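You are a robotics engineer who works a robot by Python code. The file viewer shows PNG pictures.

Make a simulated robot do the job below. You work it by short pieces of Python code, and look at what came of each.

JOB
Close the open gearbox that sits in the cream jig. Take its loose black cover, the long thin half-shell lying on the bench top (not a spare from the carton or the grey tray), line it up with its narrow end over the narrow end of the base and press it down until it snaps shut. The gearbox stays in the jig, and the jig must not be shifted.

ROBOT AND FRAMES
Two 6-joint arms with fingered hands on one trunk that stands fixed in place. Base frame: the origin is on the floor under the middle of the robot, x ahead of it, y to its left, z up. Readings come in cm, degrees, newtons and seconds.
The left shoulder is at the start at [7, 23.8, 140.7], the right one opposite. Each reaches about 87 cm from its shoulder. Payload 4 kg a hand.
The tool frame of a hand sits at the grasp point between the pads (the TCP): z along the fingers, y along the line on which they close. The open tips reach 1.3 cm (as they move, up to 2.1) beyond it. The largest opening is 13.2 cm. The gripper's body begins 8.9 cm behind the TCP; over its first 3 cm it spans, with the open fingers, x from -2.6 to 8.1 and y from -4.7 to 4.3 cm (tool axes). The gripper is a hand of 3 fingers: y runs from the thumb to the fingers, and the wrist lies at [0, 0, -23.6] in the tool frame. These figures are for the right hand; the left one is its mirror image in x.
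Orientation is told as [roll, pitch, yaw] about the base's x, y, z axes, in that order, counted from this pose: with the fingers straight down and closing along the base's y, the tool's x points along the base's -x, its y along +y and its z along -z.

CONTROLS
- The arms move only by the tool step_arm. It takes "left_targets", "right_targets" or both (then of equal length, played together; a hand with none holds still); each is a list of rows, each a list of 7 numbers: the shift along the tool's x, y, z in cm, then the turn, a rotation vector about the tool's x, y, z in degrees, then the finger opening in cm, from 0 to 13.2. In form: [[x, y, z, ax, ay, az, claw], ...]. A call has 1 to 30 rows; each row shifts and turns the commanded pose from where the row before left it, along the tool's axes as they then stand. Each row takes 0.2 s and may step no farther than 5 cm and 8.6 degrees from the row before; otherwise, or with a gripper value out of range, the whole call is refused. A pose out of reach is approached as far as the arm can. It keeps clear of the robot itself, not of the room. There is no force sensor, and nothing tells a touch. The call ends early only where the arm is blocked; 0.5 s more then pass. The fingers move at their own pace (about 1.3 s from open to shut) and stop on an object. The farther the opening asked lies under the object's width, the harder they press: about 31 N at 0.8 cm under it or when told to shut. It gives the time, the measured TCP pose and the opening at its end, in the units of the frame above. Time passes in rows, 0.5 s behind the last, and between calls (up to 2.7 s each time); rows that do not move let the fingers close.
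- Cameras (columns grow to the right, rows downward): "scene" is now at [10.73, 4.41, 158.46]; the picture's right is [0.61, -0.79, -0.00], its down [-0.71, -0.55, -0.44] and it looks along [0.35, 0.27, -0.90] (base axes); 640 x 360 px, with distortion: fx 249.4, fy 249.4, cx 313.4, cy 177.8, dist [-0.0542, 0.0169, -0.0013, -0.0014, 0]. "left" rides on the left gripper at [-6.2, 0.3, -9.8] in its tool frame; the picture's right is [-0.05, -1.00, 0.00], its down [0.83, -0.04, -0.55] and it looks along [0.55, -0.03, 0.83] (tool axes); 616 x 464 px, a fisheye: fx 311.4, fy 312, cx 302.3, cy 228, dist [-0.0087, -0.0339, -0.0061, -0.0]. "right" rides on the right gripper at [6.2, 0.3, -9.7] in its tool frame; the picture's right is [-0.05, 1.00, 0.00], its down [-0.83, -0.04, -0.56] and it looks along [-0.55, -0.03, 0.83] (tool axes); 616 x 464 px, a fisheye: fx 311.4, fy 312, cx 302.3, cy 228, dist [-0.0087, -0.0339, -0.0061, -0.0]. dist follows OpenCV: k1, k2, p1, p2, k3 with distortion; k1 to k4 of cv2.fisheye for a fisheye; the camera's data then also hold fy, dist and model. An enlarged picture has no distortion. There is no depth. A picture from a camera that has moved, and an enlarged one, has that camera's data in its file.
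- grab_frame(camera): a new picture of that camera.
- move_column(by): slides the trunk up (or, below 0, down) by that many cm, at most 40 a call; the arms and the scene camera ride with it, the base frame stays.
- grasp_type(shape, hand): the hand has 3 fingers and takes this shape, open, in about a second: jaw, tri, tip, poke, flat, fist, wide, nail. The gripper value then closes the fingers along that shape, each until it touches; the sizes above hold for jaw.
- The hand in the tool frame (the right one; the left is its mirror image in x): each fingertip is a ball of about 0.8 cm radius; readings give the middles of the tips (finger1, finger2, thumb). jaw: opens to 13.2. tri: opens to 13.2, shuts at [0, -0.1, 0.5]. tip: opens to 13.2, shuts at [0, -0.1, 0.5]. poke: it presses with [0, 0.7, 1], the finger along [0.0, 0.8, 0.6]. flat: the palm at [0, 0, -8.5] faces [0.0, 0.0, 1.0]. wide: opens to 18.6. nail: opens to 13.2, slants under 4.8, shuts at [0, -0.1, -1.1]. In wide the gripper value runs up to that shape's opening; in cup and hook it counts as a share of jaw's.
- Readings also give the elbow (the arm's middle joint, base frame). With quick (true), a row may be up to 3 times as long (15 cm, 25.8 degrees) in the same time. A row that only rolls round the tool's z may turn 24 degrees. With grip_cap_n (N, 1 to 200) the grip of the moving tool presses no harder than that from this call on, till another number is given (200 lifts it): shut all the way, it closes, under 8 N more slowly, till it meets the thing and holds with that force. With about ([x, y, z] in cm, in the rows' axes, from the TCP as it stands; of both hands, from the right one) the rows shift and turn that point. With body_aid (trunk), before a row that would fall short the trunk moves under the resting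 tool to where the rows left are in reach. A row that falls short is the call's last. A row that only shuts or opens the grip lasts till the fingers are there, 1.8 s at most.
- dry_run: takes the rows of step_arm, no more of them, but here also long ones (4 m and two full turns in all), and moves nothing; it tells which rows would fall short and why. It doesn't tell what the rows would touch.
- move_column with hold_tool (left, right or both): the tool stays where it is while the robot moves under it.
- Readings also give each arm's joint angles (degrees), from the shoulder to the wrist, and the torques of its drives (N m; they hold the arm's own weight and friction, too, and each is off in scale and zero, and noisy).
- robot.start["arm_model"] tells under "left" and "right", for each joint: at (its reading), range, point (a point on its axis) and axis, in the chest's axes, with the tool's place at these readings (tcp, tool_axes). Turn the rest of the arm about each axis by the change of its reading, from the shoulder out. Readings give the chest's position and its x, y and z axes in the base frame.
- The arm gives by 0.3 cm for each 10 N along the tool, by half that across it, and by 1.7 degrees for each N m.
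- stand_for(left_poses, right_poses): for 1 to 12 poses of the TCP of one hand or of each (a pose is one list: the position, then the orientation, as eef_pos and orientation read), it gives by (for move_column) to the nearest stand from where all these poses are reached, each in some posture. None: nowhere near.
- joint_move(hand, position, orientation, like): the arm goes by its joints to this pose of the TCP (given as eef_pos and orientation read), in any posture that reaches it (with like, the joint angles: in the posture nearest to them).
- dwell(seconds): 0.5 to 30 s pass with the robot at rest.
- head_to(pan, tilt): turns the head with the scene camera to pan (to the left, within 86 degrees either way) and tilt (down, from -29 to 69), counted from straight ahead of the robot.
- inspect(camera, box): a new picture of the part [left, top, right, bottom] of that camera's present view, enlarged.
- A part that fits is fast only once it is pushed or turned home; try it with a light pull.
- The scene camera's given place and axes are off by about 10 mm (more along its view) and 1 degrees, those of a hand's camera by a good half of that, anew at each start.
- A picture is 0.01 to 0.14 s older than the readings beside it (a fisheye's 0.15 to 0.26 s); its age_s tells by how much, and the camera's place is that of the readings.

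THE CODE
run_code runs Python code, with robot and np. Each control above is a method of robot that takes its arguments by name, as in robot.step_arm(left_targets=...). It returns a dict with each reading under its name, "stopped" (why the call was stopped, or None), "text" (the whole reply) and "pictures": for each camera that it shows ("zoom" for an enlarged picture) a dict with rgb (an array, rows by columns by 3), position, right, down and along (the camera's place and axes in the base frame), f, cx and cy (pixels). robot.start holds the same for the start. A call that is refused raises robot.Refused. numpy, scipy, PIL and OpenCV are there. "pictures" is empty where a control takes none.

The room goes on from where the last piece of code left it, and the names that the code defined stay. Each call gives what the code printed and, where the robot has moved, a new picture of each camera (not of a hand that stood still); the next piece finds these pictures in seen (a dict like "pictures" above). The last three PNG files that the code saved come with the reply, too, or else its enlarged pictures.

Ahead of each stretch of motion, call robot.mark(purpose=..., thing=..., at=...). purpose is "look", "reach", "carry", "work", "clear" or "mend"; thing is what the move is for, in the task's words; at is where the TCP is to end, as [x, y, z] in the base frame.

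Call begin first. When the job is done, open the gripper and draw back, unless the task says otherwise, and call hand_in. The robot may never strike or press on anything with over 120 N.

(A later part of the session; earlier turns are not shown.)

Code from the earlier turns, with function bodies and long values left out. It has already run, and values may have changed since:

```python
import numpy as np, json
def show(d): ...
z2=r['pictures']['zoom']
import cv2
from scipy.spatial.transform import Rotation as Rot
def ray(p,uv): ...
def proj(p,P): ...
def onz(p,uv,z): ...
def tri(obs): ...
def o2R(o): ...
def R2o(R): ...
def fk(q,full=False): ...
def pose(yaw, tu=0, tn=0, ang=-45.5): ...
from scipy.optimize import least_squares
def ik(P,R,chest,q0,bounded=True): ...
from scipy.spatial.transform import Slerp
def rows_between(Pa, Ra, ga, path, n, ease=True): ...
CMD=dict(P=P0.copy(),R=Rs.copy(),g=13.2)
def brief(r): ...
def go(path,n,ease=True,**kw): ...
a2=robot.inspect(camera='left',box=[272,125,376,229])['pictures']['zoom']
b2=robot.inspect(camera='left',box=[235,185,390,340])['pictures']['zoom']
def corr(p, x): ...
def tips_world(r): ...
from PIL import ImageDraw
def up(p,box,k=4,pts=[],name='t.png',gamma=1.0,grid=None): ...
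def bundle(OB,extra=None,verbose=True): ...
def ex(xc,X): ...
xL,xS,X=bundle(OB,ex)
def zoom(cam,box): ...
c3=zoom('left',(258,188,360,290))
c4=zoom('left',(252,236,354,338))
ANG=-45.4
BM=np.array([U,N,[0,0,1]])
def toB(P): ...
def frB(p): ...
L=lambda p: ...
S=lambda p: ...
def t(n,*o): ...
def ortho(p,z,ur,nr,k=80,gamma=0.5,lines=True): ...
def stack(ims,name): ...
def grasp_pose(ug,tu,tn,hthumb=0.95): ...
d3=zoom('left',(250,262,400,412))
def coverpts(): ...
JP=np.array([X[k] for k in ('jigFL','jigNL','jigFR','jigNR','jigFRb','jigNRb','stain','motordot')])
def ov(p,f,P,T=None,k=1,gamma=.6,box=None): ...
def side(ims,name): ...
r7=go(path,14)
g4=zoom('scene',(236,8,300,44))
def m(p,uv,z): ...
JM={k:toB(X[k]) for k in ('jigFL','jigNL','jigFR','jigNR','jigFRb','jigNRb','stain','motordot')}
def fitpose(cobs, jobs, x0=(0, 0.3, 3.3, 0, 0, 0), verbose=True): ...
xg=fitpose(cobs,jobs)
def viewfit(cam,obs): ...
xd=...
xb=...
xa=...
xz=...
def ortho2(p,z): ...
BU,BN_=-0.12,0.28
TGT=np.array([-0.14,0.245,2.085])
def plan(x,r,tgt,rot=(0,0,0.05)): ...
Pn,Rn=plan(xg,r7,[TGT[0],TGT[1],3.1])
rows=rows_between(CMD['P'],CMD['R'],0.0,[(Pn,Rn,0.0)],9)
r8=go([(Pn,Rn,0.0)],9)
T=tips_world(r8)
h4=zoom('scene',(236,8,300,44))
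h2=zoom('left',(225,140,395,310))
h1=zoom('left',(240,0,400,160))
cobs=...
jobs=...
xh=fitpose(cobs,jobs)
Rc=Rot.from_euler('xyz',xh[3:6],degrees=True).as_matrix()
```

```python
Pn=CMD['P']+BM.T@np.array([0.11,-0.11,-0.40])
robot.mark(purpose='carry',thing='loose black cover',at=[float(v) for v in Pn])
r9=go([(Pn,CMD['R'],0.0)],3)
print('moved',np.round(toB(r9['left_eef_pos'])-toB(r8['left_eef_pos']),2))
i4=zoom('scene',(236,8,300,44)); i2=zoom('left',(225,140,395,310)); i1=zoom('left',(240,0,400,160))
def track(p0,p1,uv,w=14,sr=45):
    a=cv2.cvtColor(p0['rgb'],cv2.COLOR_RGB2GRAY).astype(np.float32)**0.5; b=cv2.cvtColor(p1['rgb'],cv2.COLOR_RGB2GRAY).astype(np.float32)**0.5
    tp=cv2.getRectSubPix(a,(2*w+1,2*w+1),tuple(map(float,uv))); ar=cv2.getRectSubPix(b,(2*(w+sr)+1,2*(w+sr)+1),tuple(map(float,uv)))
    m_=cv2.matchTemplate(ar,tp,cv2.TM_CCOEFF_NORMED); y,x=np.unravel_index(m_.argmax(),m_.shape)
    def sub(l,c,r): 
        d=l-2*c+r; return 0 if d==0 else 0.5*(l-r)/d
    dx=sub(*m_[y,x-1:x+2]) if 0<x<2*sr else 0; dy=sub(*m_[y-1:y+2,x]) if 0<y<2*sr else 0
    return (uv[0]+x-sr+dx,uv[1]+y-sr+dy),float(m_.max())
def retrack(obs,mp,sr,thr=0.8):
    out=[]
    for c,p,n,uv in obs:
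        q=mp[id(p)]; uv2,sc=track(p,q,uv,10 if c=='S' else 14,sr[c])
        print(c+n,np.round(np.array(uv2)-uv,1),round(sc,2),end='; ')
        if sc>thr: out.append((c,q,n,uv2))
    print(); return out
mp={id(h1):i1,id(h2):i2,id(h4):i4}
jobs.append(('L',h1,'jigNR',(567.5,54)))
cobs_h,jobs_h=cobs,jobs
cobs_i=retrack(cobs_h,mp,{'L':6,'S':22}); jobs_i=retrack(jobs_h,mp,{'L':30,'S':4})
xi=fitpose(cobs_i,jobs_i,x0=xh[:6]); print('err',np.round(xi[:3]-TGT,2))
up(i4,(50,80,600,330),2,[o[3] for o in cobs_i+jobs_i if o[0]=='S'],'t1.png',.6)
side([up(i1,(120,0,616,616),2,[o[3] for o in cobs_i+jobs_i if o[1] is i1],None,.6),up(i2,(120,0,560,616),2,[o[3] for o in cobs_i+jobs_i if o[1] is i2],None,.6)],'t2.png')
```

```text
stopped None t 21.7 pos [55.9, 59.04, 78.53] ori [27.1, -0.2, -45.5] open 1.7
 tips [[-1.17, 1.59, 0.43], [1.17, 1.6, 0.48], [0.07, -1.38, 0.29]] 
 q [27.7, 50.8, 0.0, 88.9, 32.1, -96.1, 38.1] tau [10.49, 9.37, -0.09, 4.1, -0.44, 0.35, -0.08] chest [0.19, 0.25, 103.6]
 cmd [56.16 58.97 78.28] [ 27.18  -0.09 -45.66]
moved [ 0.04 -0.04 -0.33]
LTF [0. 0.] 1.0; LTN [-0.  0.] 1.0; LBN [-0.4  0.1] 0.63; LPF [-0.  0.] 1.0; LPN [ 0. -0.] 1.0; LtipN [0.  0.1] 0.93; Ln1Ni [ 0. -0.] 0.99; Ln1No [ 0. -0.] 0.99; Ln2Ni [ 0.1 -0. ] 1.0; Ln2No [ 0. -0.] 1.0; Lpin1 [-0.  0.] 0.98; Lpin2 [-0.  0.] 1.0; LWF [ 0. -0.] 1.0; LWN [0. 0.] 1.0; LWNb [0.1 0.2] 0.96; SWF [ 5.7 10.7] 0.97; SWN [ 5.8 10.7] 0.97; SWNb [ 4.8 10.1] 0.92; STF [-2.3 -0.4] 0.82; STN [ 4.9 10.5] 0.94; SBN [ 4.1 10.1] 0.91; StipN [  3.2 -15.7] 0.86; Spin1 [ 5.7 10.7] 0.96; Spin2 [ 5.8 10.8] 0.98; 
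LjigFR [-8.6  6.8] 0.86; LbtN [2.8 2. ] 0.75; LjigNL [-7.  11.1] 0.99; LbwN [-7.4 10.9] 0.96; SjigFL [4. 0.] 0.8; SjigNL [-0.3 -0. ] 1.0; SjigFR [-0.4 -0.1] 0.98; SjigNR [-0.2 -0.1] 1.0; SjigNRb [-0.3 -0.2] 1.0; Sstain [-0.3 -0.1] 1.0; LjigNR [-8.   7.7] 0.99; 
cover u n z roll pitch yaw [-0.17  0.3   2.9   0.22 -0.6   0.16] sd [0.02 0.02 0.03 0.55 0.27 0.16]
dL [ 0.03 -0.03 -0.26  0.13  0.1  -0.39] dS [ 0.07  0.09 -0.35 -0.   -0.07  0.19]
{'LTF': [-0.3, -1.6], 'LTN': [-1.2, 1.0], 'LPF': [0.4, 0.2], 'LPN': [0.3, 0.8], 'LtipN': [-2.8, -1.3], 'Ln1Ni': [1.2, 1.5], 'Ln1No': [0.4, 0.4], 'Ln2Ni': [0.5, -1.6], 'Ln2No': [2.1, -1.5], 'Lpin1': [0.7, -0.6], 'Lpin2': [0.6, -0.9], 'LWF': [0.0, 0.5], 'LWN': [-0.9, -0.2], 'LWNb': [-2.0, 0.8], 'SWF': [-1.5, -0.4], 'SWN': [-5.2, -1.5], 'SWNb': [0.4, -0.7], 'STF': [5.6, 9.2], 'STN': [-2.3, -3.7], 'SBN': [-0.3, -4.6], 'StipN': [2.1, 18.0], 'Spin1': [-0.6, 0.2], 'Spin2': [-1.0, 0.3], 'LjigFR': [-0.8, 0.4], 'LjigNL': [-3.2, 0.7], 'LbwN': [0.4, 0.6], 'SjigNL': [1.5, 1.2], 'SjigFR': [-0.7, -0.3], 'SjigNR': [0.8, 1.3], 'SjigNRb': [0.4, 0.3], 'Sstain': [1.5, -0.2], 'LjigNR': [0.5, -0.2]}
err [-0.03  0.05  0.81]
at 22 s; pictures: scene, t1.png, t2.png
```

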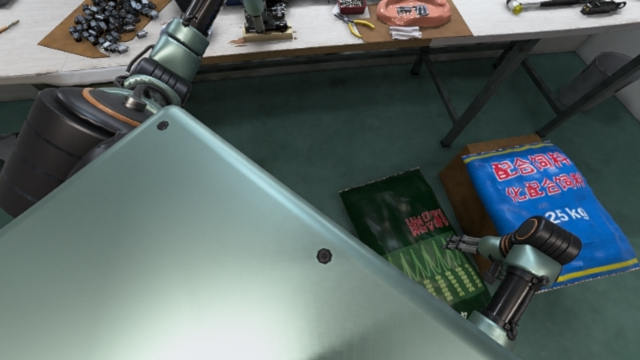

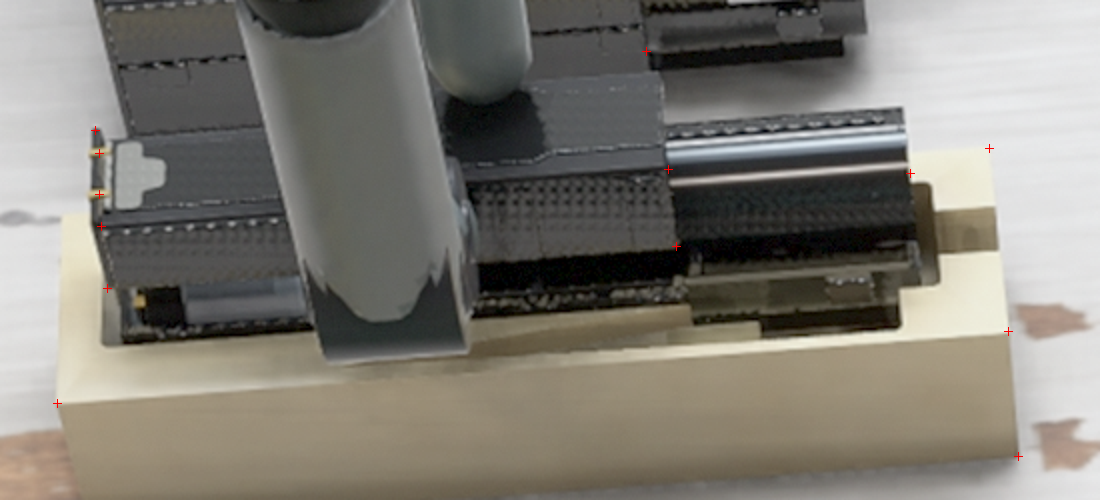

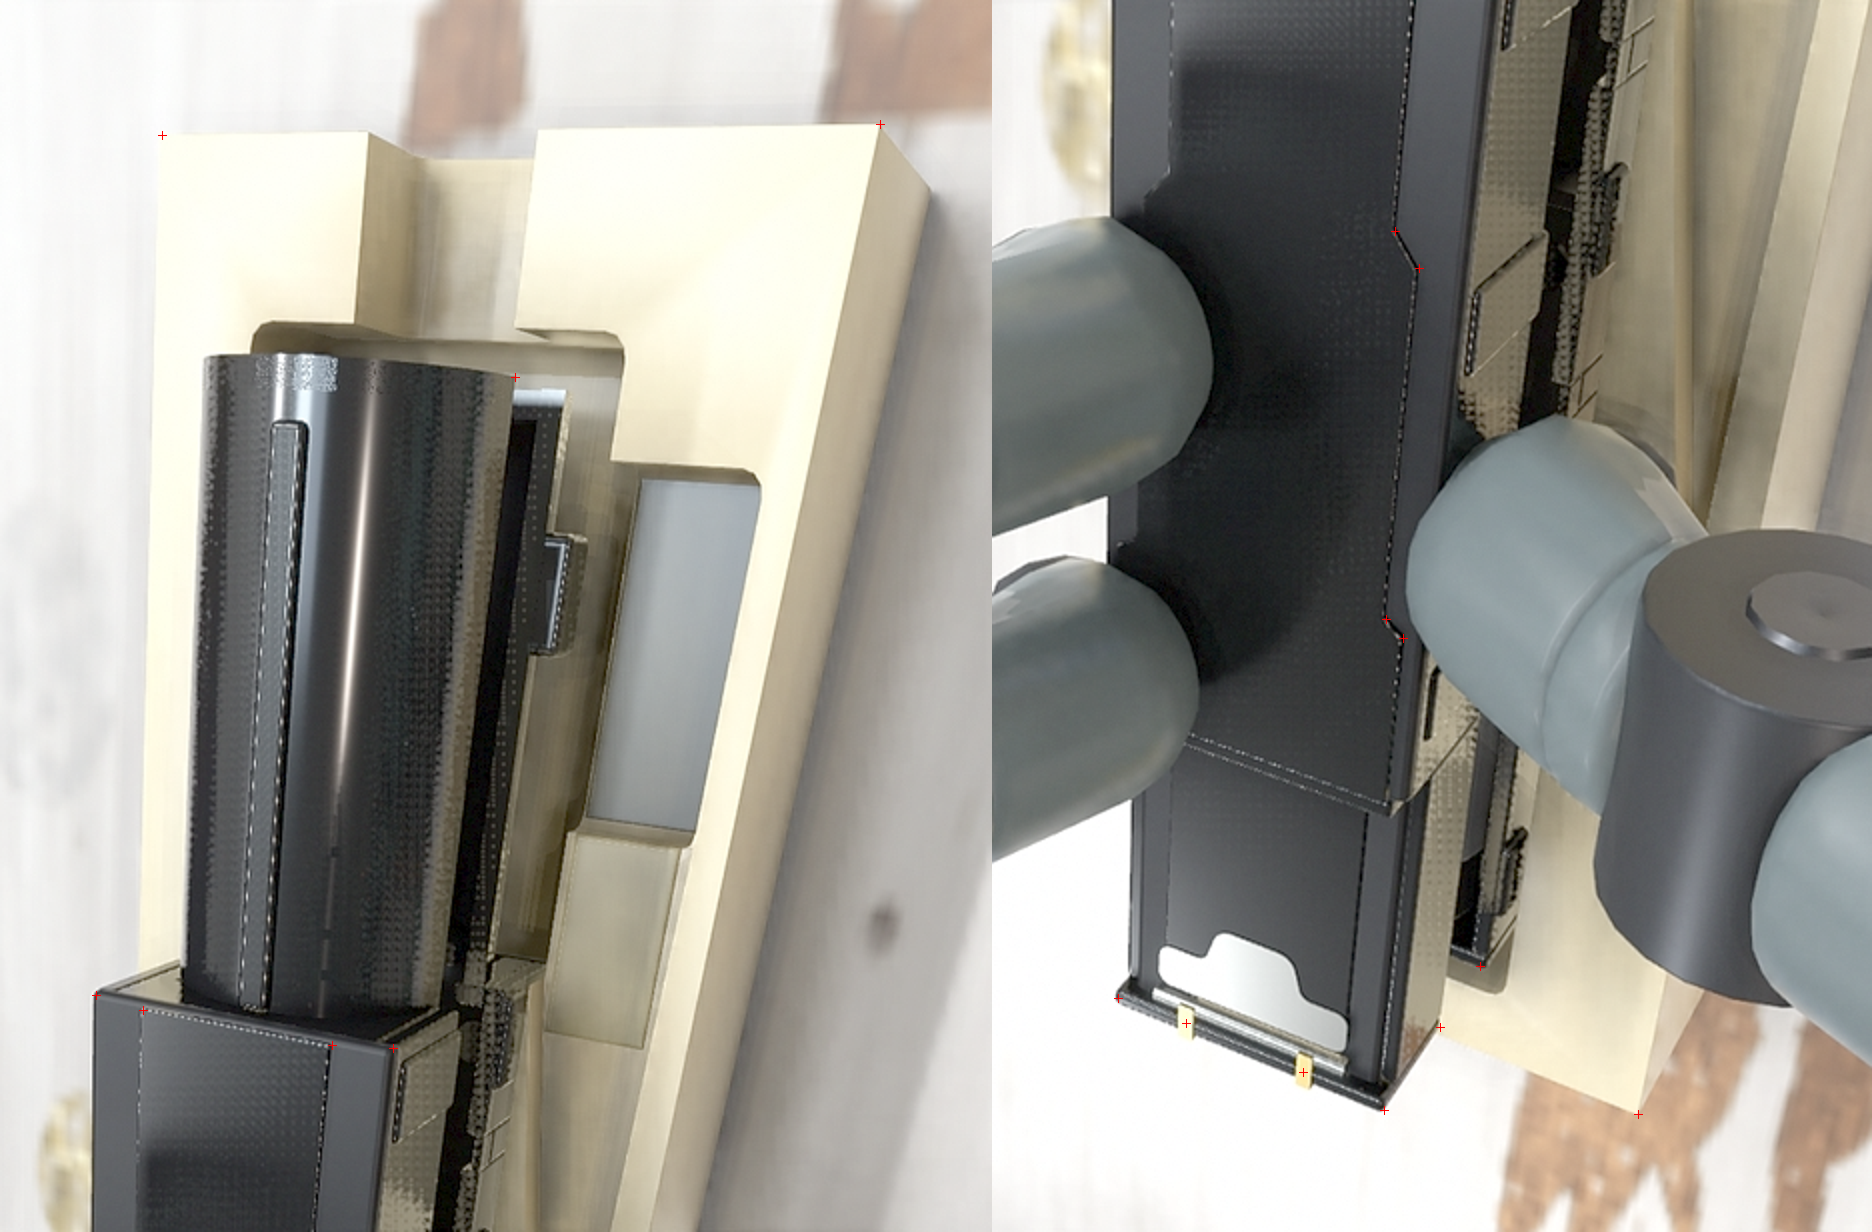

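```python
cobs_i=[o for o in cobs_i if not(o[0]=='S' and o[2] in('TF','tipN','WN'))]
xi=fitpose(cobs_i,jobs_i,x0=xh[:6]); print('err',np.round(xi[:3]-TGT,2))
cobs_h2=[o for o in cobs_h if not(o[0]=='S' and o[2] in('TF','tipN','WN'))]
xh=fitpose(cobs_h2,jobs_h,x0=xh[:6],verbose=False); print('err before',np.round(xh[:3]-TGT,2),np.round(xh[3:6],2))
```

```text
cover u n z roll pitch yaw [-0.16  0.31  2.84 -0.23 -0.09  0.23] sd [0.02 0.02 0.03 0.57 0.26 0.15]
dL [ 0.04 -0.13 -0.25 -0.16  0.08 -0.26] dS [ 0.06  0.06 -0.22  0.05 -0.03  0.11]
{'LTF': [0.5, -1.8], 'LTN': [-1.2, 0.7], 'LPF': [1.0, -0.1], 'LPN': [0.3, 0.5], 'LtipN': [-2.3, -0.1], 'Ln1Ni': [1.3, 1.0], 'Ln1No': [0.3, -0.1], 'Ln2Ni': [0.3, -2.0], 'Ln2No': [1.8, -1.8], 'Lpin1': [0.7, -0.7], 'Lpin2': [0.4, -0.7], 'LWF': [0.2, 0.3], 'LWN': [-1.3, 0.2], 'LWNb': [-2.0, 1.5], 'SWF': [-1.3, -0.3], 'SWNb': [0.1, -1.0], 'STN': [-1.3, -1.5], 'SBN': [0.4, -2.1], 'Spin1': [-0.4, 0.1], 'Spin2': [-0.8, -0.1], 'LjigFR': [-3.2, 0.0], 'LjigNL': [-3.0, 1.1], 'LbwN': [0.5, 1.3], 'SjigNL': [0.9, 1.1], 'SjigFR': [-0.4, 0.3], 'SjigNR': [1.0, 2.0], 'SjigNRb': [0.6, 1.1], 'Sstain': [1.3, 0.3], 'LjigNR': [0.2, -0.3]}
err [-0.02  0.06  0.75]
err before [-0.11  0.1   1.  ] [-0.32 -0.15  0.07]
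at 22 s; pictures: none, as the robot has not moved
```

```python
def measure(prevc,prevj,prevpics,x0,sr=(6,22,30),verbose=False):
    n4=zoom('scene',(236,8,300,44)); n2=zoom('left',(225,140,395,310)); n1=zoom('left',(240,0,400,160))
    mp={id(prevpics[0]):n1,id(prevpics[1]):n2,id(prevpics[2]):n4}
    co=retrack(prevc,mp,{'L':sr[0],'S':sr[1]},0.85); jo=retrack(prevj,mp,{'L':sr[2],'S':3},0.85)
    x=fitpose(co,jo,x0=x0[:6],verbose=verbose); print('err',np.round(x[:3]-TGT,2),'rot',np.round(x[3:6],2),'dL',np.round(x[6:12],2))
    return co,jo,(n1,n2,n4),x
def pics3(p,co,jo):
    up(p[2],(50,80,600,330),2,[o[3] for o in co+jo if o[0]=='S'],'t1.png',.6)
    side([up(p[0],(120,0,616,616),2,[o[3] for o in co+jo if o[1] is p[0]],None,.6),up(p[1],(120,0,560,616),2,[o[3] for o in co+jo if o[1] is p[1]],None,.6)],'t2.png')
cj,jj,pj,xj=measure(cobs_i,jobs_i,(i1,i2,i4),xi,sr=(6,8,12),verbose=True)
pics3(pj,cj,jj)
```

```text
LTF [0. 0.] 1.0; LTN [0. 0.] 1.0; LPF [ 0. -0.] 1.0; LPN [ 0. -0.] 1.0; LtipN [ 0. -0.] 1.0; Ln1Ni [ 0. -0.] 1.0; Ln1No [-0. -0.] 0.99; Ln2Ni [ 0.1 -0. ] 1.0; Ln2No [ 0. -0.] 1.0; Lpin1 [0. 0.] 1.0; Lpin2 [-0.  0.] 1.0; LWF [-0.  0.] 1.0; LWN [ 0. -0.] 1.0; LWNb [-0. -0.] 1.0; SWF [-0.  0.] 1.0; SWNb [-0. -0.] 1.0; STN [0. 0.] 1.0; SBN [-0.1 -0. ] 0.99; Spin1 [-0.  0.] 1.0; Spin2 [-0.  0.] 1.0; 
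LjigFR [0.6 0. ] 0.9; LjigNL [-0. -0.] 1.0; LbwN [0. 0.] 1.0; SjigNL [ 0. -0.] 1.0; SjigFR [0.1 0.1] 0.99; SjigNR [-0. -0.] 1.0; SjigNRb [-0. -0.] 1.0; Sstain [ 0. -0.] 1.0; LjigNR [-0.  0.] 1.0; 
cover u n z roll pitch yaw [-0.16  0.31  2.84 -0.22 -0.1   0.23] sd [0.02 0.02 0.03 0.57 0.26 0.15]
dL [ 0.04 -0.13 -0.25 -0.15  0.08 -0.26] dS [ 0.07  0.06 -0.22  0.05 -0.03  0.11]
{'LTF': [0.5, -1.9], 'LTN': [-1.2, 0.7], 'LPF': [1.0, -0.1], 'LPN': [0.3, 0.5], 'LtipN': [-2.3, -0.1], 'Ln1Ni': [1.3, 1.0], 'Ln1No': [0.3, -0.1], 'Ln2Ni': [0.3, -2.0], 'Ln2No': [1.8, -1.8], 'Lpin1': [0.7, -0.7], 'Lpin2': [0.4, -0.8], 'LWF': [0.2, 0.3], 'LWN': [-1.3, 0.2], 'LWNb': [-2.0, 1.5], 'SWF': [-1.3, -0.3], 'SWNb': [0.1, -1.0], 'STN': [-1.3, -1.5], 'SBN': [0.4, -2.1], 'Spin1': [-0.4, 0.1], 'Spin2': [-0.8, -0.1], 'LjigFR': [-3.7, 0.0], 'LjigNL': [-2.9, 1.1], 'LbwN': [0.5, 1.3], 'SjigNL': [0.9, 1.1], 'SjigFR': [-0.5, 0.3], 'SjigNR': [1.0, 2.0], 'SjigNRb': [0.6, 1.2], 'Sstain': [1.3, 0.3], 'LjigNR': [0.2, -0.3]}
err [-0.02  0.06  0.75] rot [-0.22 -0.1   0.23] dL [ 0.04 -0.13 -0.25 -0.15  0.08 -0.26]
at 22 s; pictures: t1.png, t2.png
```

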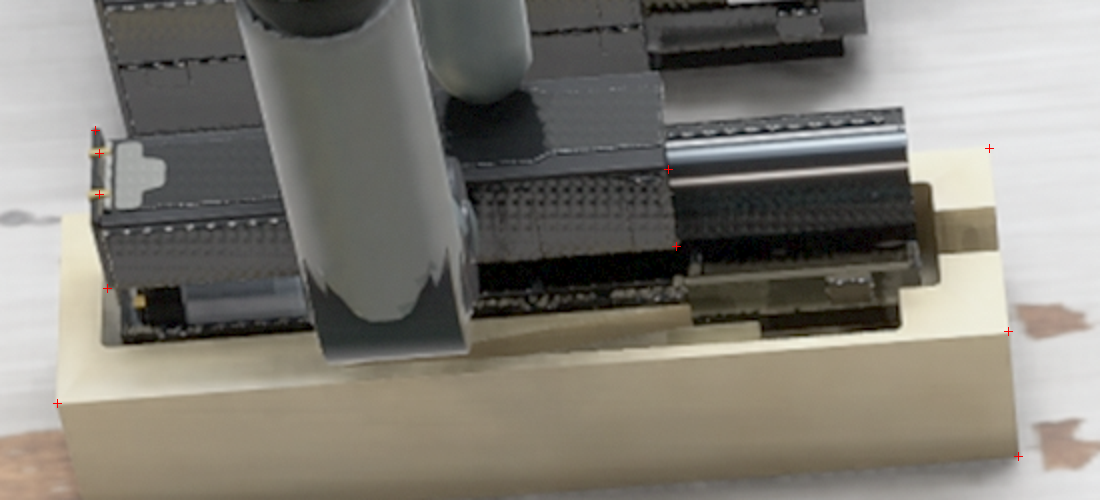

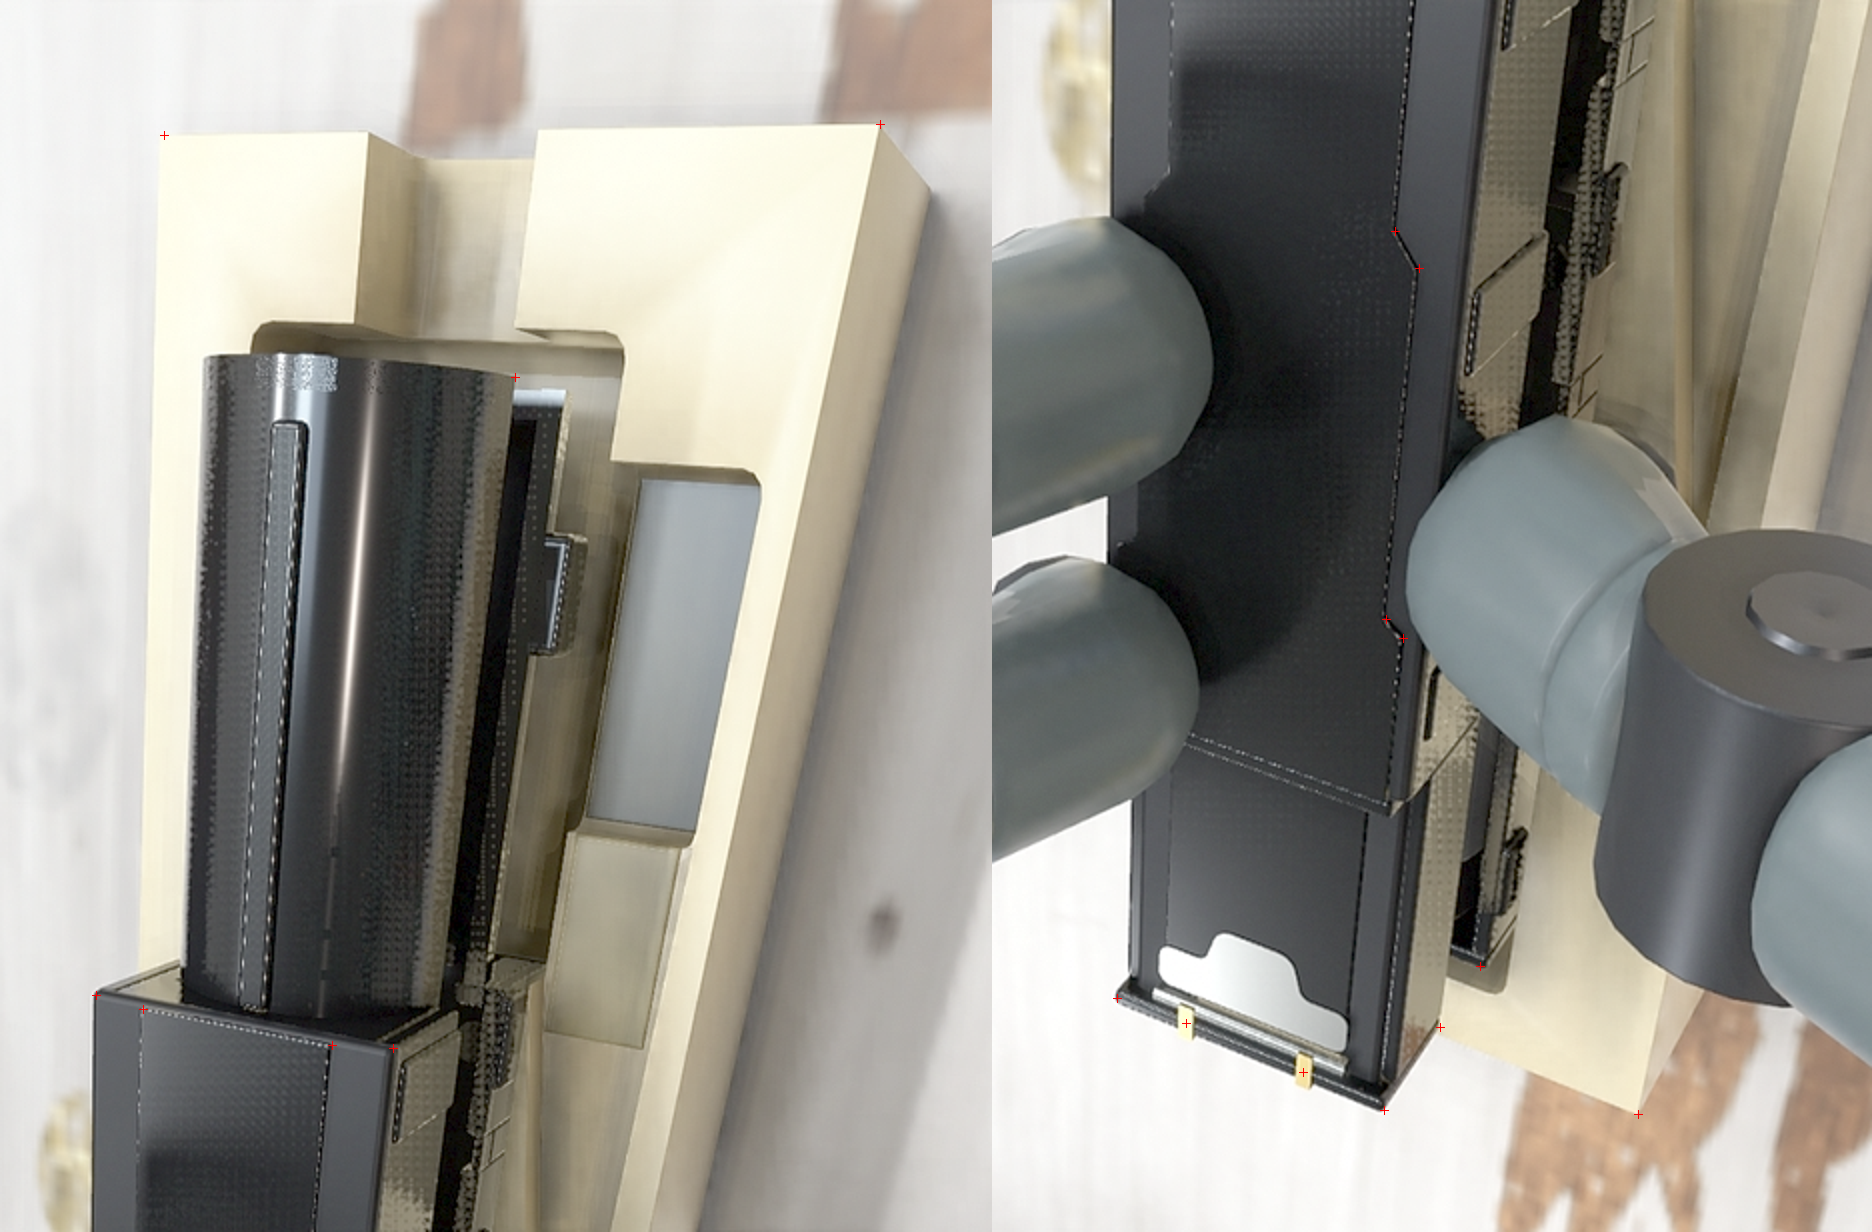

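```python
Pn=CMD['P']+BM.T@np.array([0.01,-0.05,-0.55])
robot.mark(purpose='carry',thing='loose black cover',at=[float(v) for v in Pn])
r10=go([(Pn,CMD['R'],0.0)],4)
print('moved',np.round(toB(r10['left_eef_pos'])-toB(r9['left_eef_pos']),2))
ck,jk,pk,xk=measure(cj,jj,pj,xj,sr=(8,22,30),verbose=True)
pics3(pk,ck,jk)
```

```text
stopped None t 22.8 pos [55.96, 59.01, 77.87] ori [27.1, -0.2, -45.5] open 1.68
 tips [[-1.3, 1.48, 0.42], [1.23, 1.49, 0.61], [0.07, -1.38, 0.29]] 
 q [27.0, 50.6, 0.0, 88.7, 31.9, -95.2, 38.2] tau [9.91, 9.7, -0.12, 4.55, -0.3, 0.11, -0.01] chest [0.18, 0.23, 103.61]
 cmd [56.13 58.93 77.73] [ 27.18  -0.09 -45.66]
moved [ 0.06  0.02 -0.66]
LTF [1.  0.1] 0.99; LTN [ 1.1 -0.1] 0.98; LPF [-0.3  0.1] 0.89; LPN [ 1.2 -0. ] 0.99; LtipN [1.2 0.1] 0.83; Ln1Ni [2.  0.7] 0.9; Ln1No [2.  0.6] 0.85; Ln2Ni [1.3 0.1] 0.91; Ln2No [1.3 0.1] 0.93; Lpin1 [0.9 0.1] 0.98; Lpin2 [ 1.1 -0.1] 0.99; LWF [0.8 0.2] 0.99; LWN [ 1.2 -0.2] 1.0; LWNb [-8.  8.] 0.49; SWF [ 5.6 22. ] 0.95; SWNb [-0.1  6.3] 0.96; STN [ 3.5 22. ] 0.96; SBN [-9.4 11.1] 0.78; Spin1 [ 5.8 22. ] 0.96; Spin2 [ 5.7 22. ] 0.96; 
LjigFR [-28.8  -8.6] 0.74; LjigNL [-19.8  27.8] 0.97; LbwN [19.4 30. ] 0.81; SjigNL [-0.1  0.2] 1.0; SjigFR [-0.1  0.2] 0.98; SjigNR [-0.1  0.1] 1.0; SjigNRb [-0.1  0.1] 1.0; Sstain [-0.1  0.1] 1.0; LjigNR [-18.2 -10.6] 0.99; 
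cover u n z roll pitch yaw [-0.12  0.24  2.19 -0.18 -0.13  0.04] sd [0.02 0.03 0.04 0.63 0.32 0.17]
dL [ 0.   -0.06 -0.32 -0.23  0.1  -0.02] dS [ 0.05  0.03 -0.07  0.07  0.01  0.06]
{'LTF': [-0.3, -2.0], 'LTN': [-1.4, 0.8], 'LPF': [1.5, -0.2], 'LPN': [-0.1, 0.6], 'Ln1Ni': [0.2, 0.7], 'Ln2Ni': [-0.0, -1.4], 'Ln2No': [1.6, -1.3], 'Lpin1': [0.5, -0.3], 'Lpin2': [0.1, -0.2], 'LWF': [-0.1, 0.7], 'LWN': [-1.5, 0.8], 'SWF': [-0.8, -0.7], 'SWNb': [5.9, 13.9], 'STN': [-0.7, -0.9], 'Spin1': [-0.1, -0.2], 'Spin2': [-0.6, -0.4], 'LjigNL': [0.0, 0.8], 'SjigNL': [-0.3, -0.1], 'SjigFR': [-0.6, -0.4], 'SjigNR': [0.8, 1.4], 'SjigNRb': [0.3, 0.7], 'Sstain': [0.8, -0.2], 'LjigNR': [-0.3, -0.2]}
err [ 0.02 -0.01  0.1 ] rot [-0.18 -0.13  0.04] dL [ 0.   -0.06 -0.32 -0.23  0.1  -0.02]
at 23 s; pictures: scene, left, t1.png, t2.png
```

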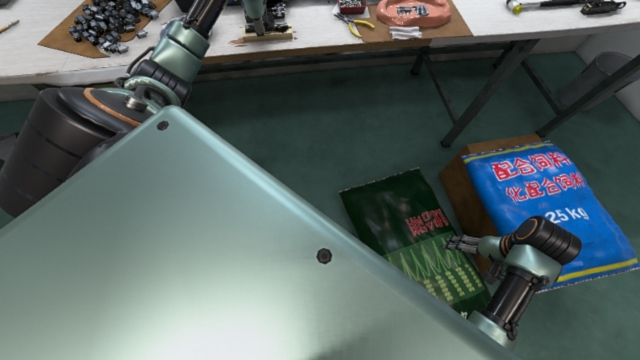

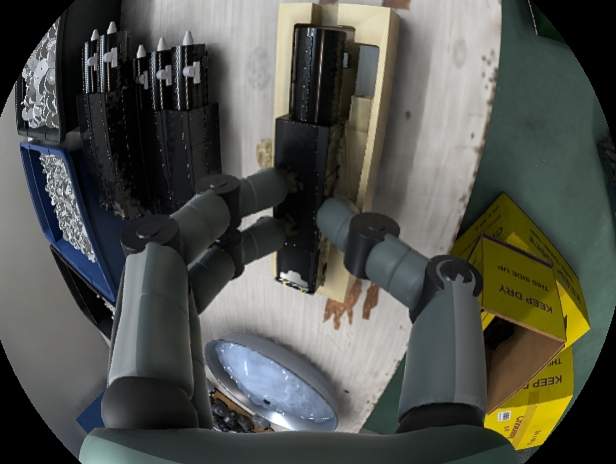

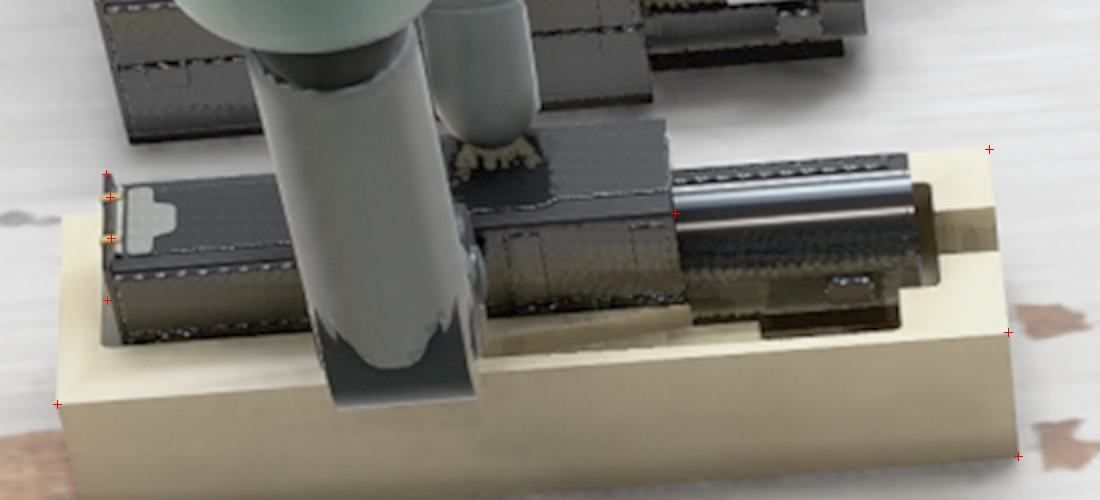

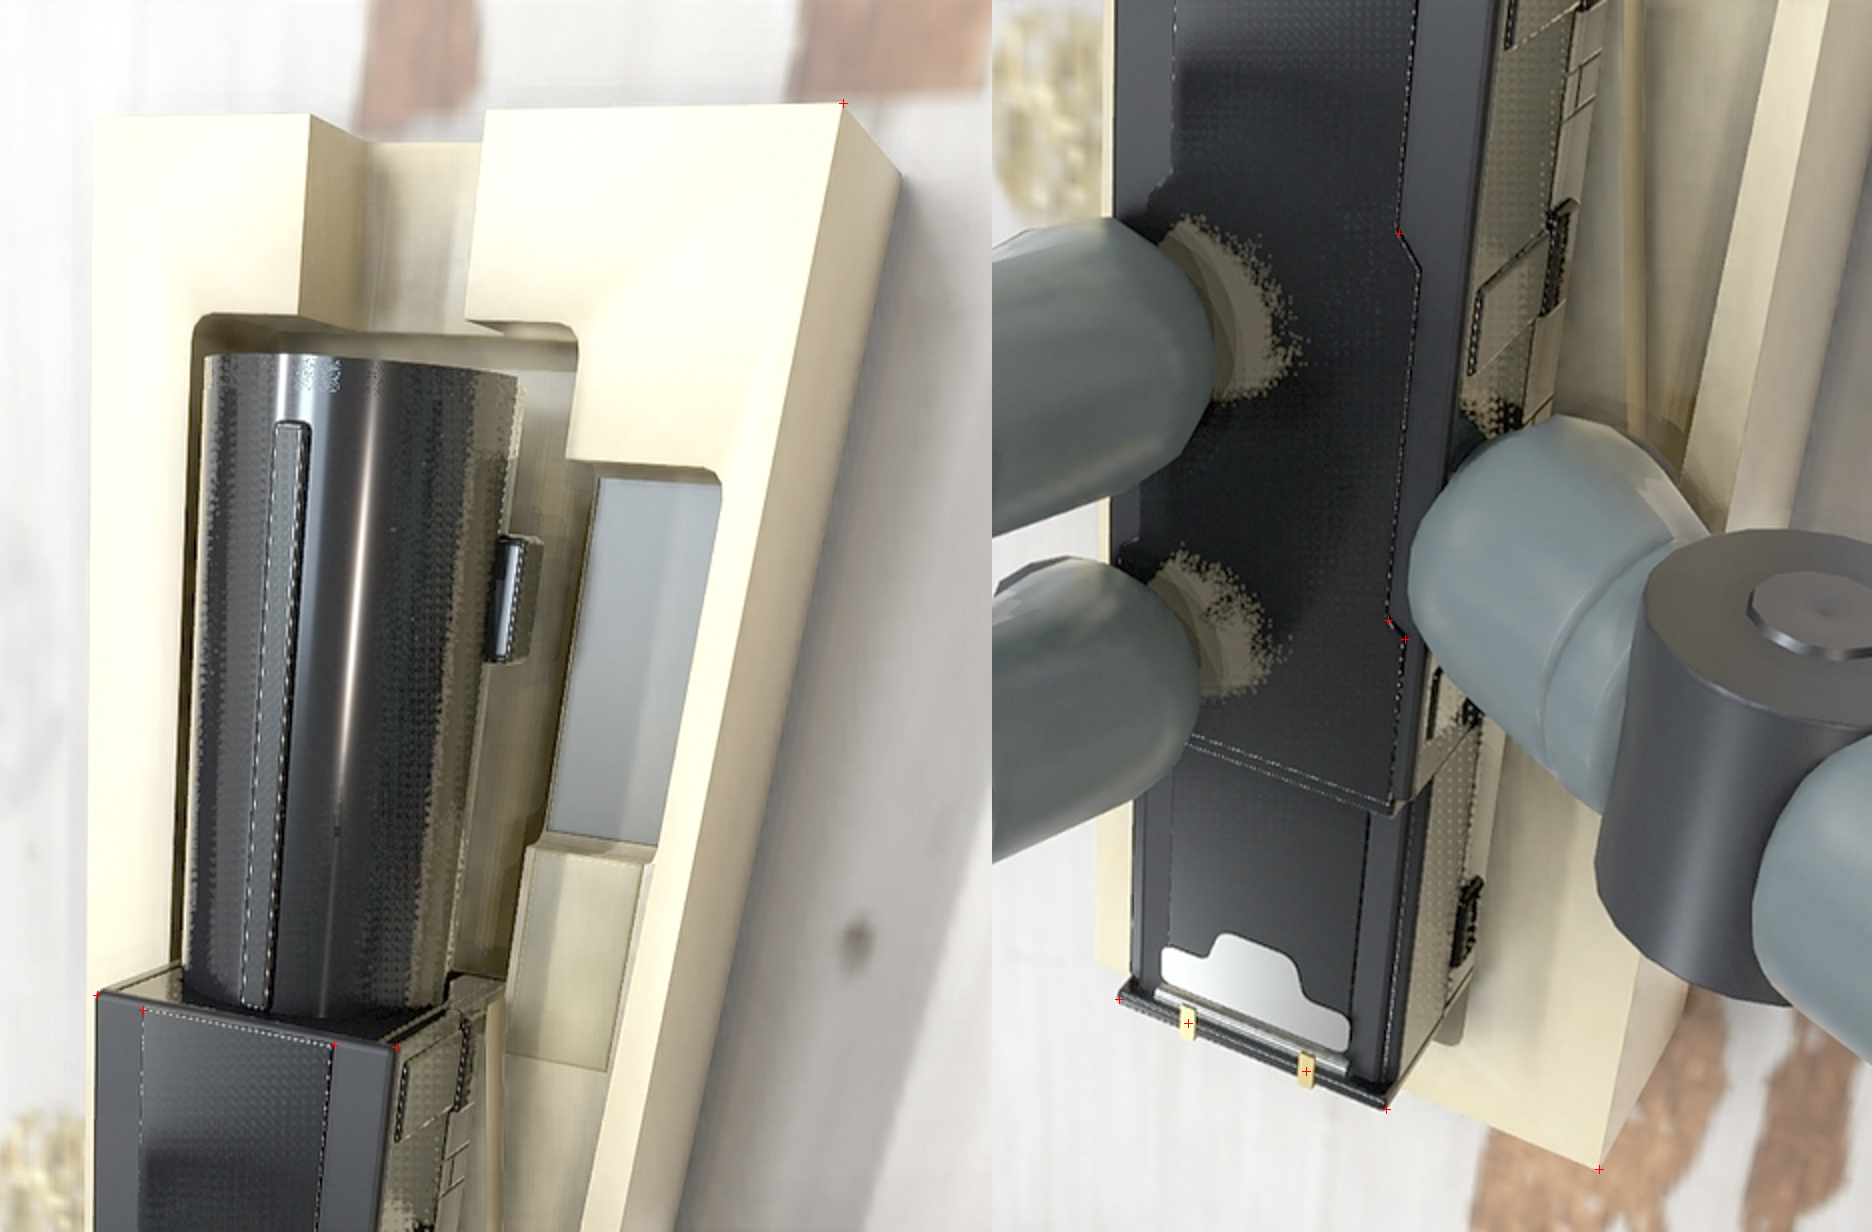

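```python
k1=zoom('left',(290,75,392,177)); k2=zoom('left',(275,205,377,307)); k4=zoom('scene',(240,16,293,46))
side([up(k1,(0,0,500,616),2,name=None,gamma=.55),up(k2,(0,0,500,616),2,name=None,gamma=.55)],'t1.png')
up(k4,(0,0,640,358),3,name='t2.png',gamma=.5)
```

```text
at 23 s; pictures: t1.png, t2.png
```

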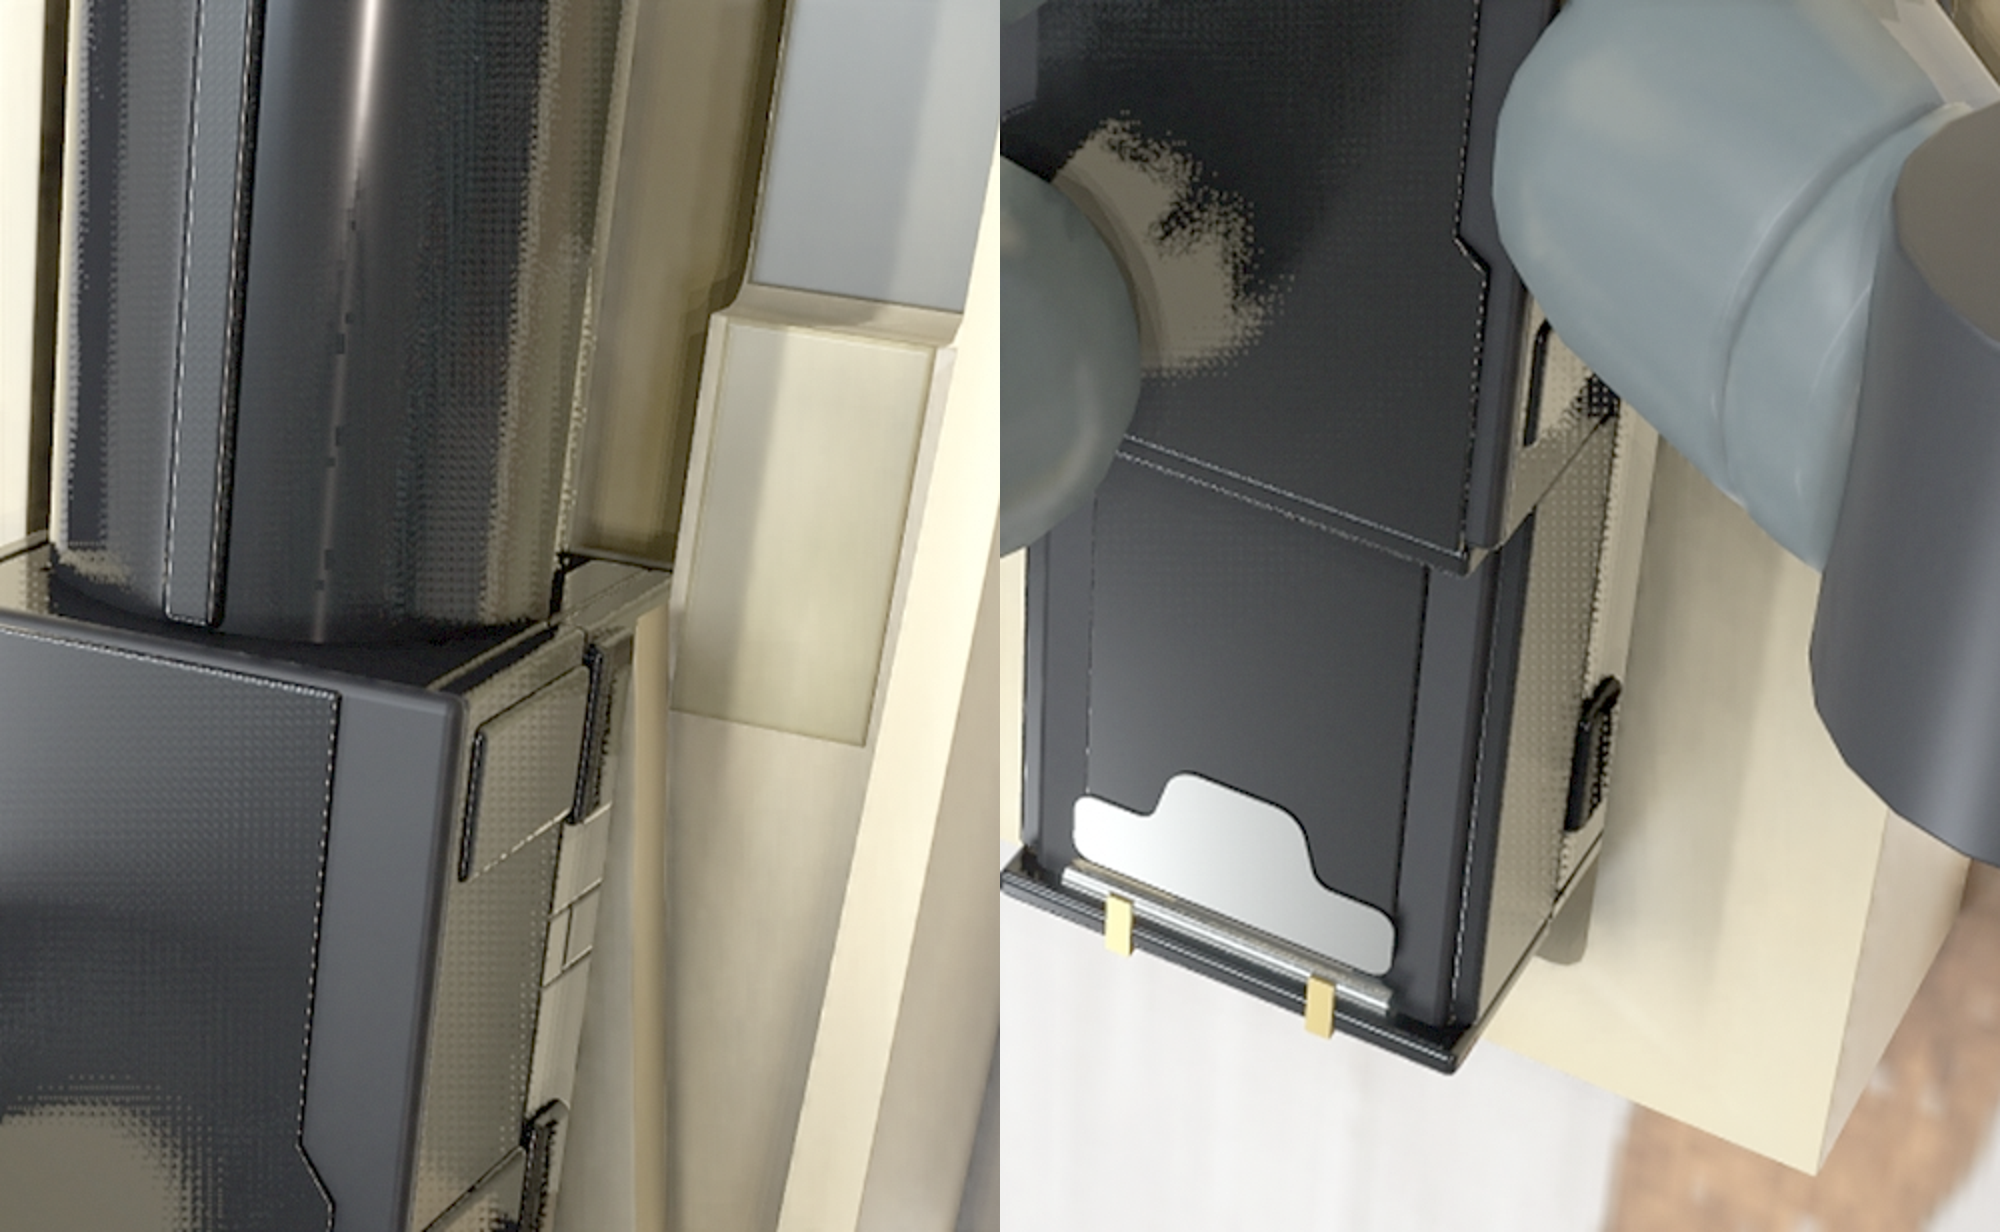

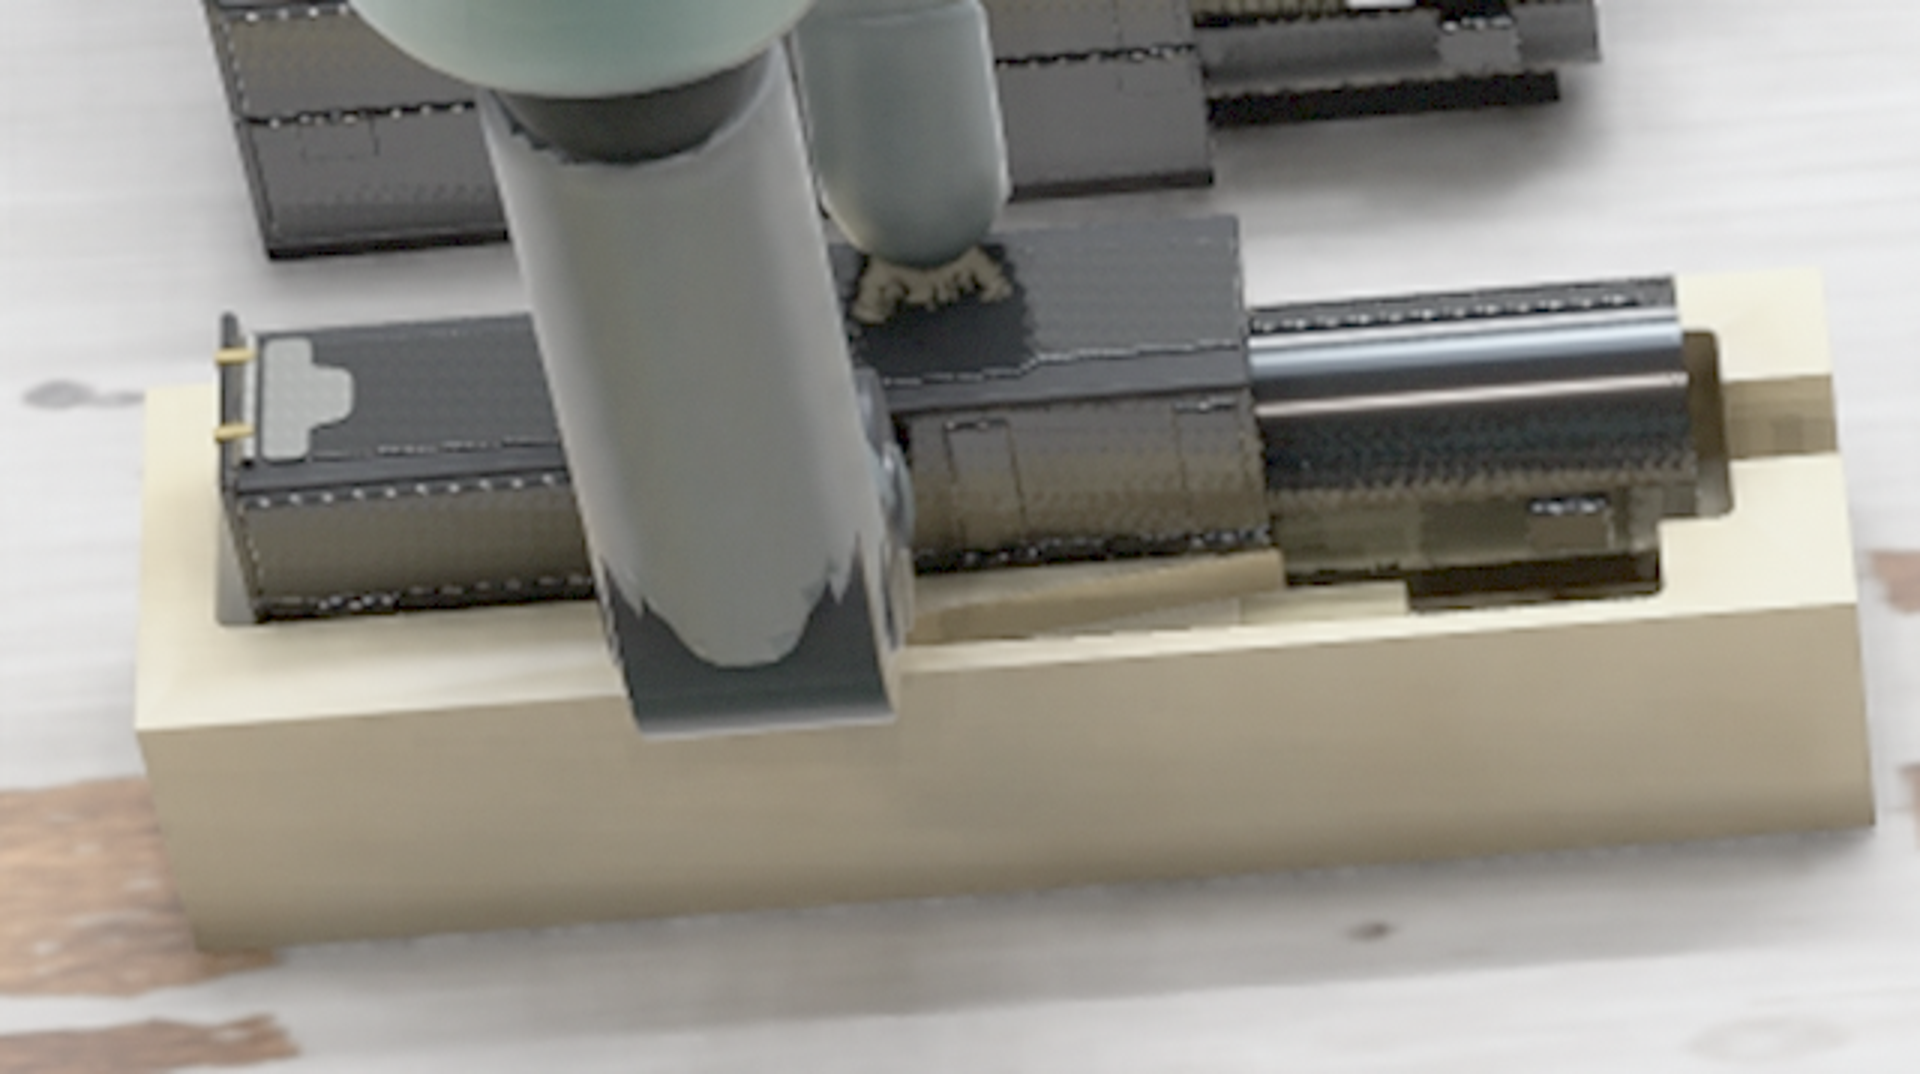

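```python
M=np.array(r10['left_eef_pos']); off=M-CMD['P']; print('TCP',np.round(toB(M),2),'offset',np.round(off,2))
Rp=pose(ANG,4.0,0,ANG)
Php=frB([-0.14,0.245-0.02,5.55])
print('ik hover',np.round(ik(Php,Rp,np.array(r10['chest position']),r10['left_joint angles'],False)[0]),'press',np.round(ik(Php-[0,0,2],Rp,np.array(r10['chest position']),r10['left_joint angles'],False)[0]))
P0c=CMD['P'].copy(); R0c=CMD['R'].copy()
sl=Slerp([0,1],Rot.from_matrix([R0c,Rp]))
dP=Php-np.array([0,0,0.12])-P0c
way=[(0.07,0,0,2.1),(0.18,0,0,2.45),(0.32,0,0,2.8),(0.55,0.0,0.02,3.15),(0.95,0.1,0.10,3.5),(1.4,0.3,0.24,3.5),(1.8,0.55,0.42,3.5),(2.1,0.8,0.60,3.0),(2.25,0.95,0.77,2.0),(2.25,1,0.9,1.0),(2.15,1,0.97,0.0),(dP[2],1,1,0.0)]
rows=[];P=P0c.copy();R=R0c.copy()
for dz,a,b,g in way:
    Pn=P0c+np.r_[dP[:2]*a,dz]; Rn=sl(b).as_matrix()
    rows.append([float(v) for v in np.r_[R.T@(Pn-P),np.degrees(Rot.from_matrix(R.T@Rn).as_rotvec()),g]]); P,R=Pn,Rn
    th=toB(P+off+R@[0,-0.88-g/2+0.12*(g>1),0.4]); fi=toB(P+off+R@[0,0.8+g/2,0.5])
    def cl(p): return np.hypot(max(abs(p[1]-0.245)-1.125,0),max(p[2]-3.3,0))-0.8
    print(g,'thumb',np.round(th[1:],2),'clr',round(cl(th),2),'over jig',round(th[2]-2-0.8,2),'| finger',np.round(fi[1:],2),'clr',round(cl(fi),2))
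print(robot.dry_run(left_targets=rows)['text']); Pend,Rend=P,R
```

```text
TCP [-1.52 -0.34  3.67] offset [-0.17  0.08  0.14]
ik hover [  57.   39.    0.   54.   21. -111.   20.] press [  55.   39.    0.   53.   22. -109.   20.]
2.1 thumb [-1.77  2.56] clr 0.09 over jig -0.24 | finger [1.53 4.14] clr 0.06
2.45 thumb [-1.93  2.59] clr 0.25 over jig -0.21 | finger [1.69 4.33] clr 0.28
2.8 thumb [-2.08  2.65] clr 0.4 over jig -0.15 | finger [1.84 4.55] clr 0.54
3.15 thumb [-2.25  2.81] clr 0.57 over jig 0.01 | finger [2.   4.84] clr 0.87
3.5 thumb [-2.4  3.2] clr 0.72 over jig 0.4 | finger [2.23 5.24] clr 1.32
3.5 thumb [-2.38  3.77] clr 0.77 over jig 0.97 | finger [2.36 5.54] clr 1.65
3.5 thumb [-2.34  4.34] clr 0.99 over jig 1.54 | finger [2.52 5.76] clr 1.91
3.0 thumb [-2.05  4.86] clr 1.15 over jig 2.06 | finger [2.41 5.81] clr 1.92
2.0 thumb [-1.54  5.24] clr 1.25 over jig 2.44 | finger [1.99 5.72] clr 1.7
1.0 thumb [-1.17  5.37] clr 1.29 over jig 2.57 | finger [1.51 5.57] clr 1.47
0.0 thumb [-0.69  5.35] clr 1.25 over jig 2.55 | finger [1.   5.39] clr 1.29
0.0 thumb [-0.69  5.11] clr 1.01 over jig 2.31 | finger [0.99 5.13] clr 1.03
every row is in reach
left fingertips at the last pose, as now bent (base frame): [[59.2, 58.7, 79.4], [57.5, 60.4, 79.4], [56.3, 57.5, 79.4]]
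at 23 s; pictures: scene
```

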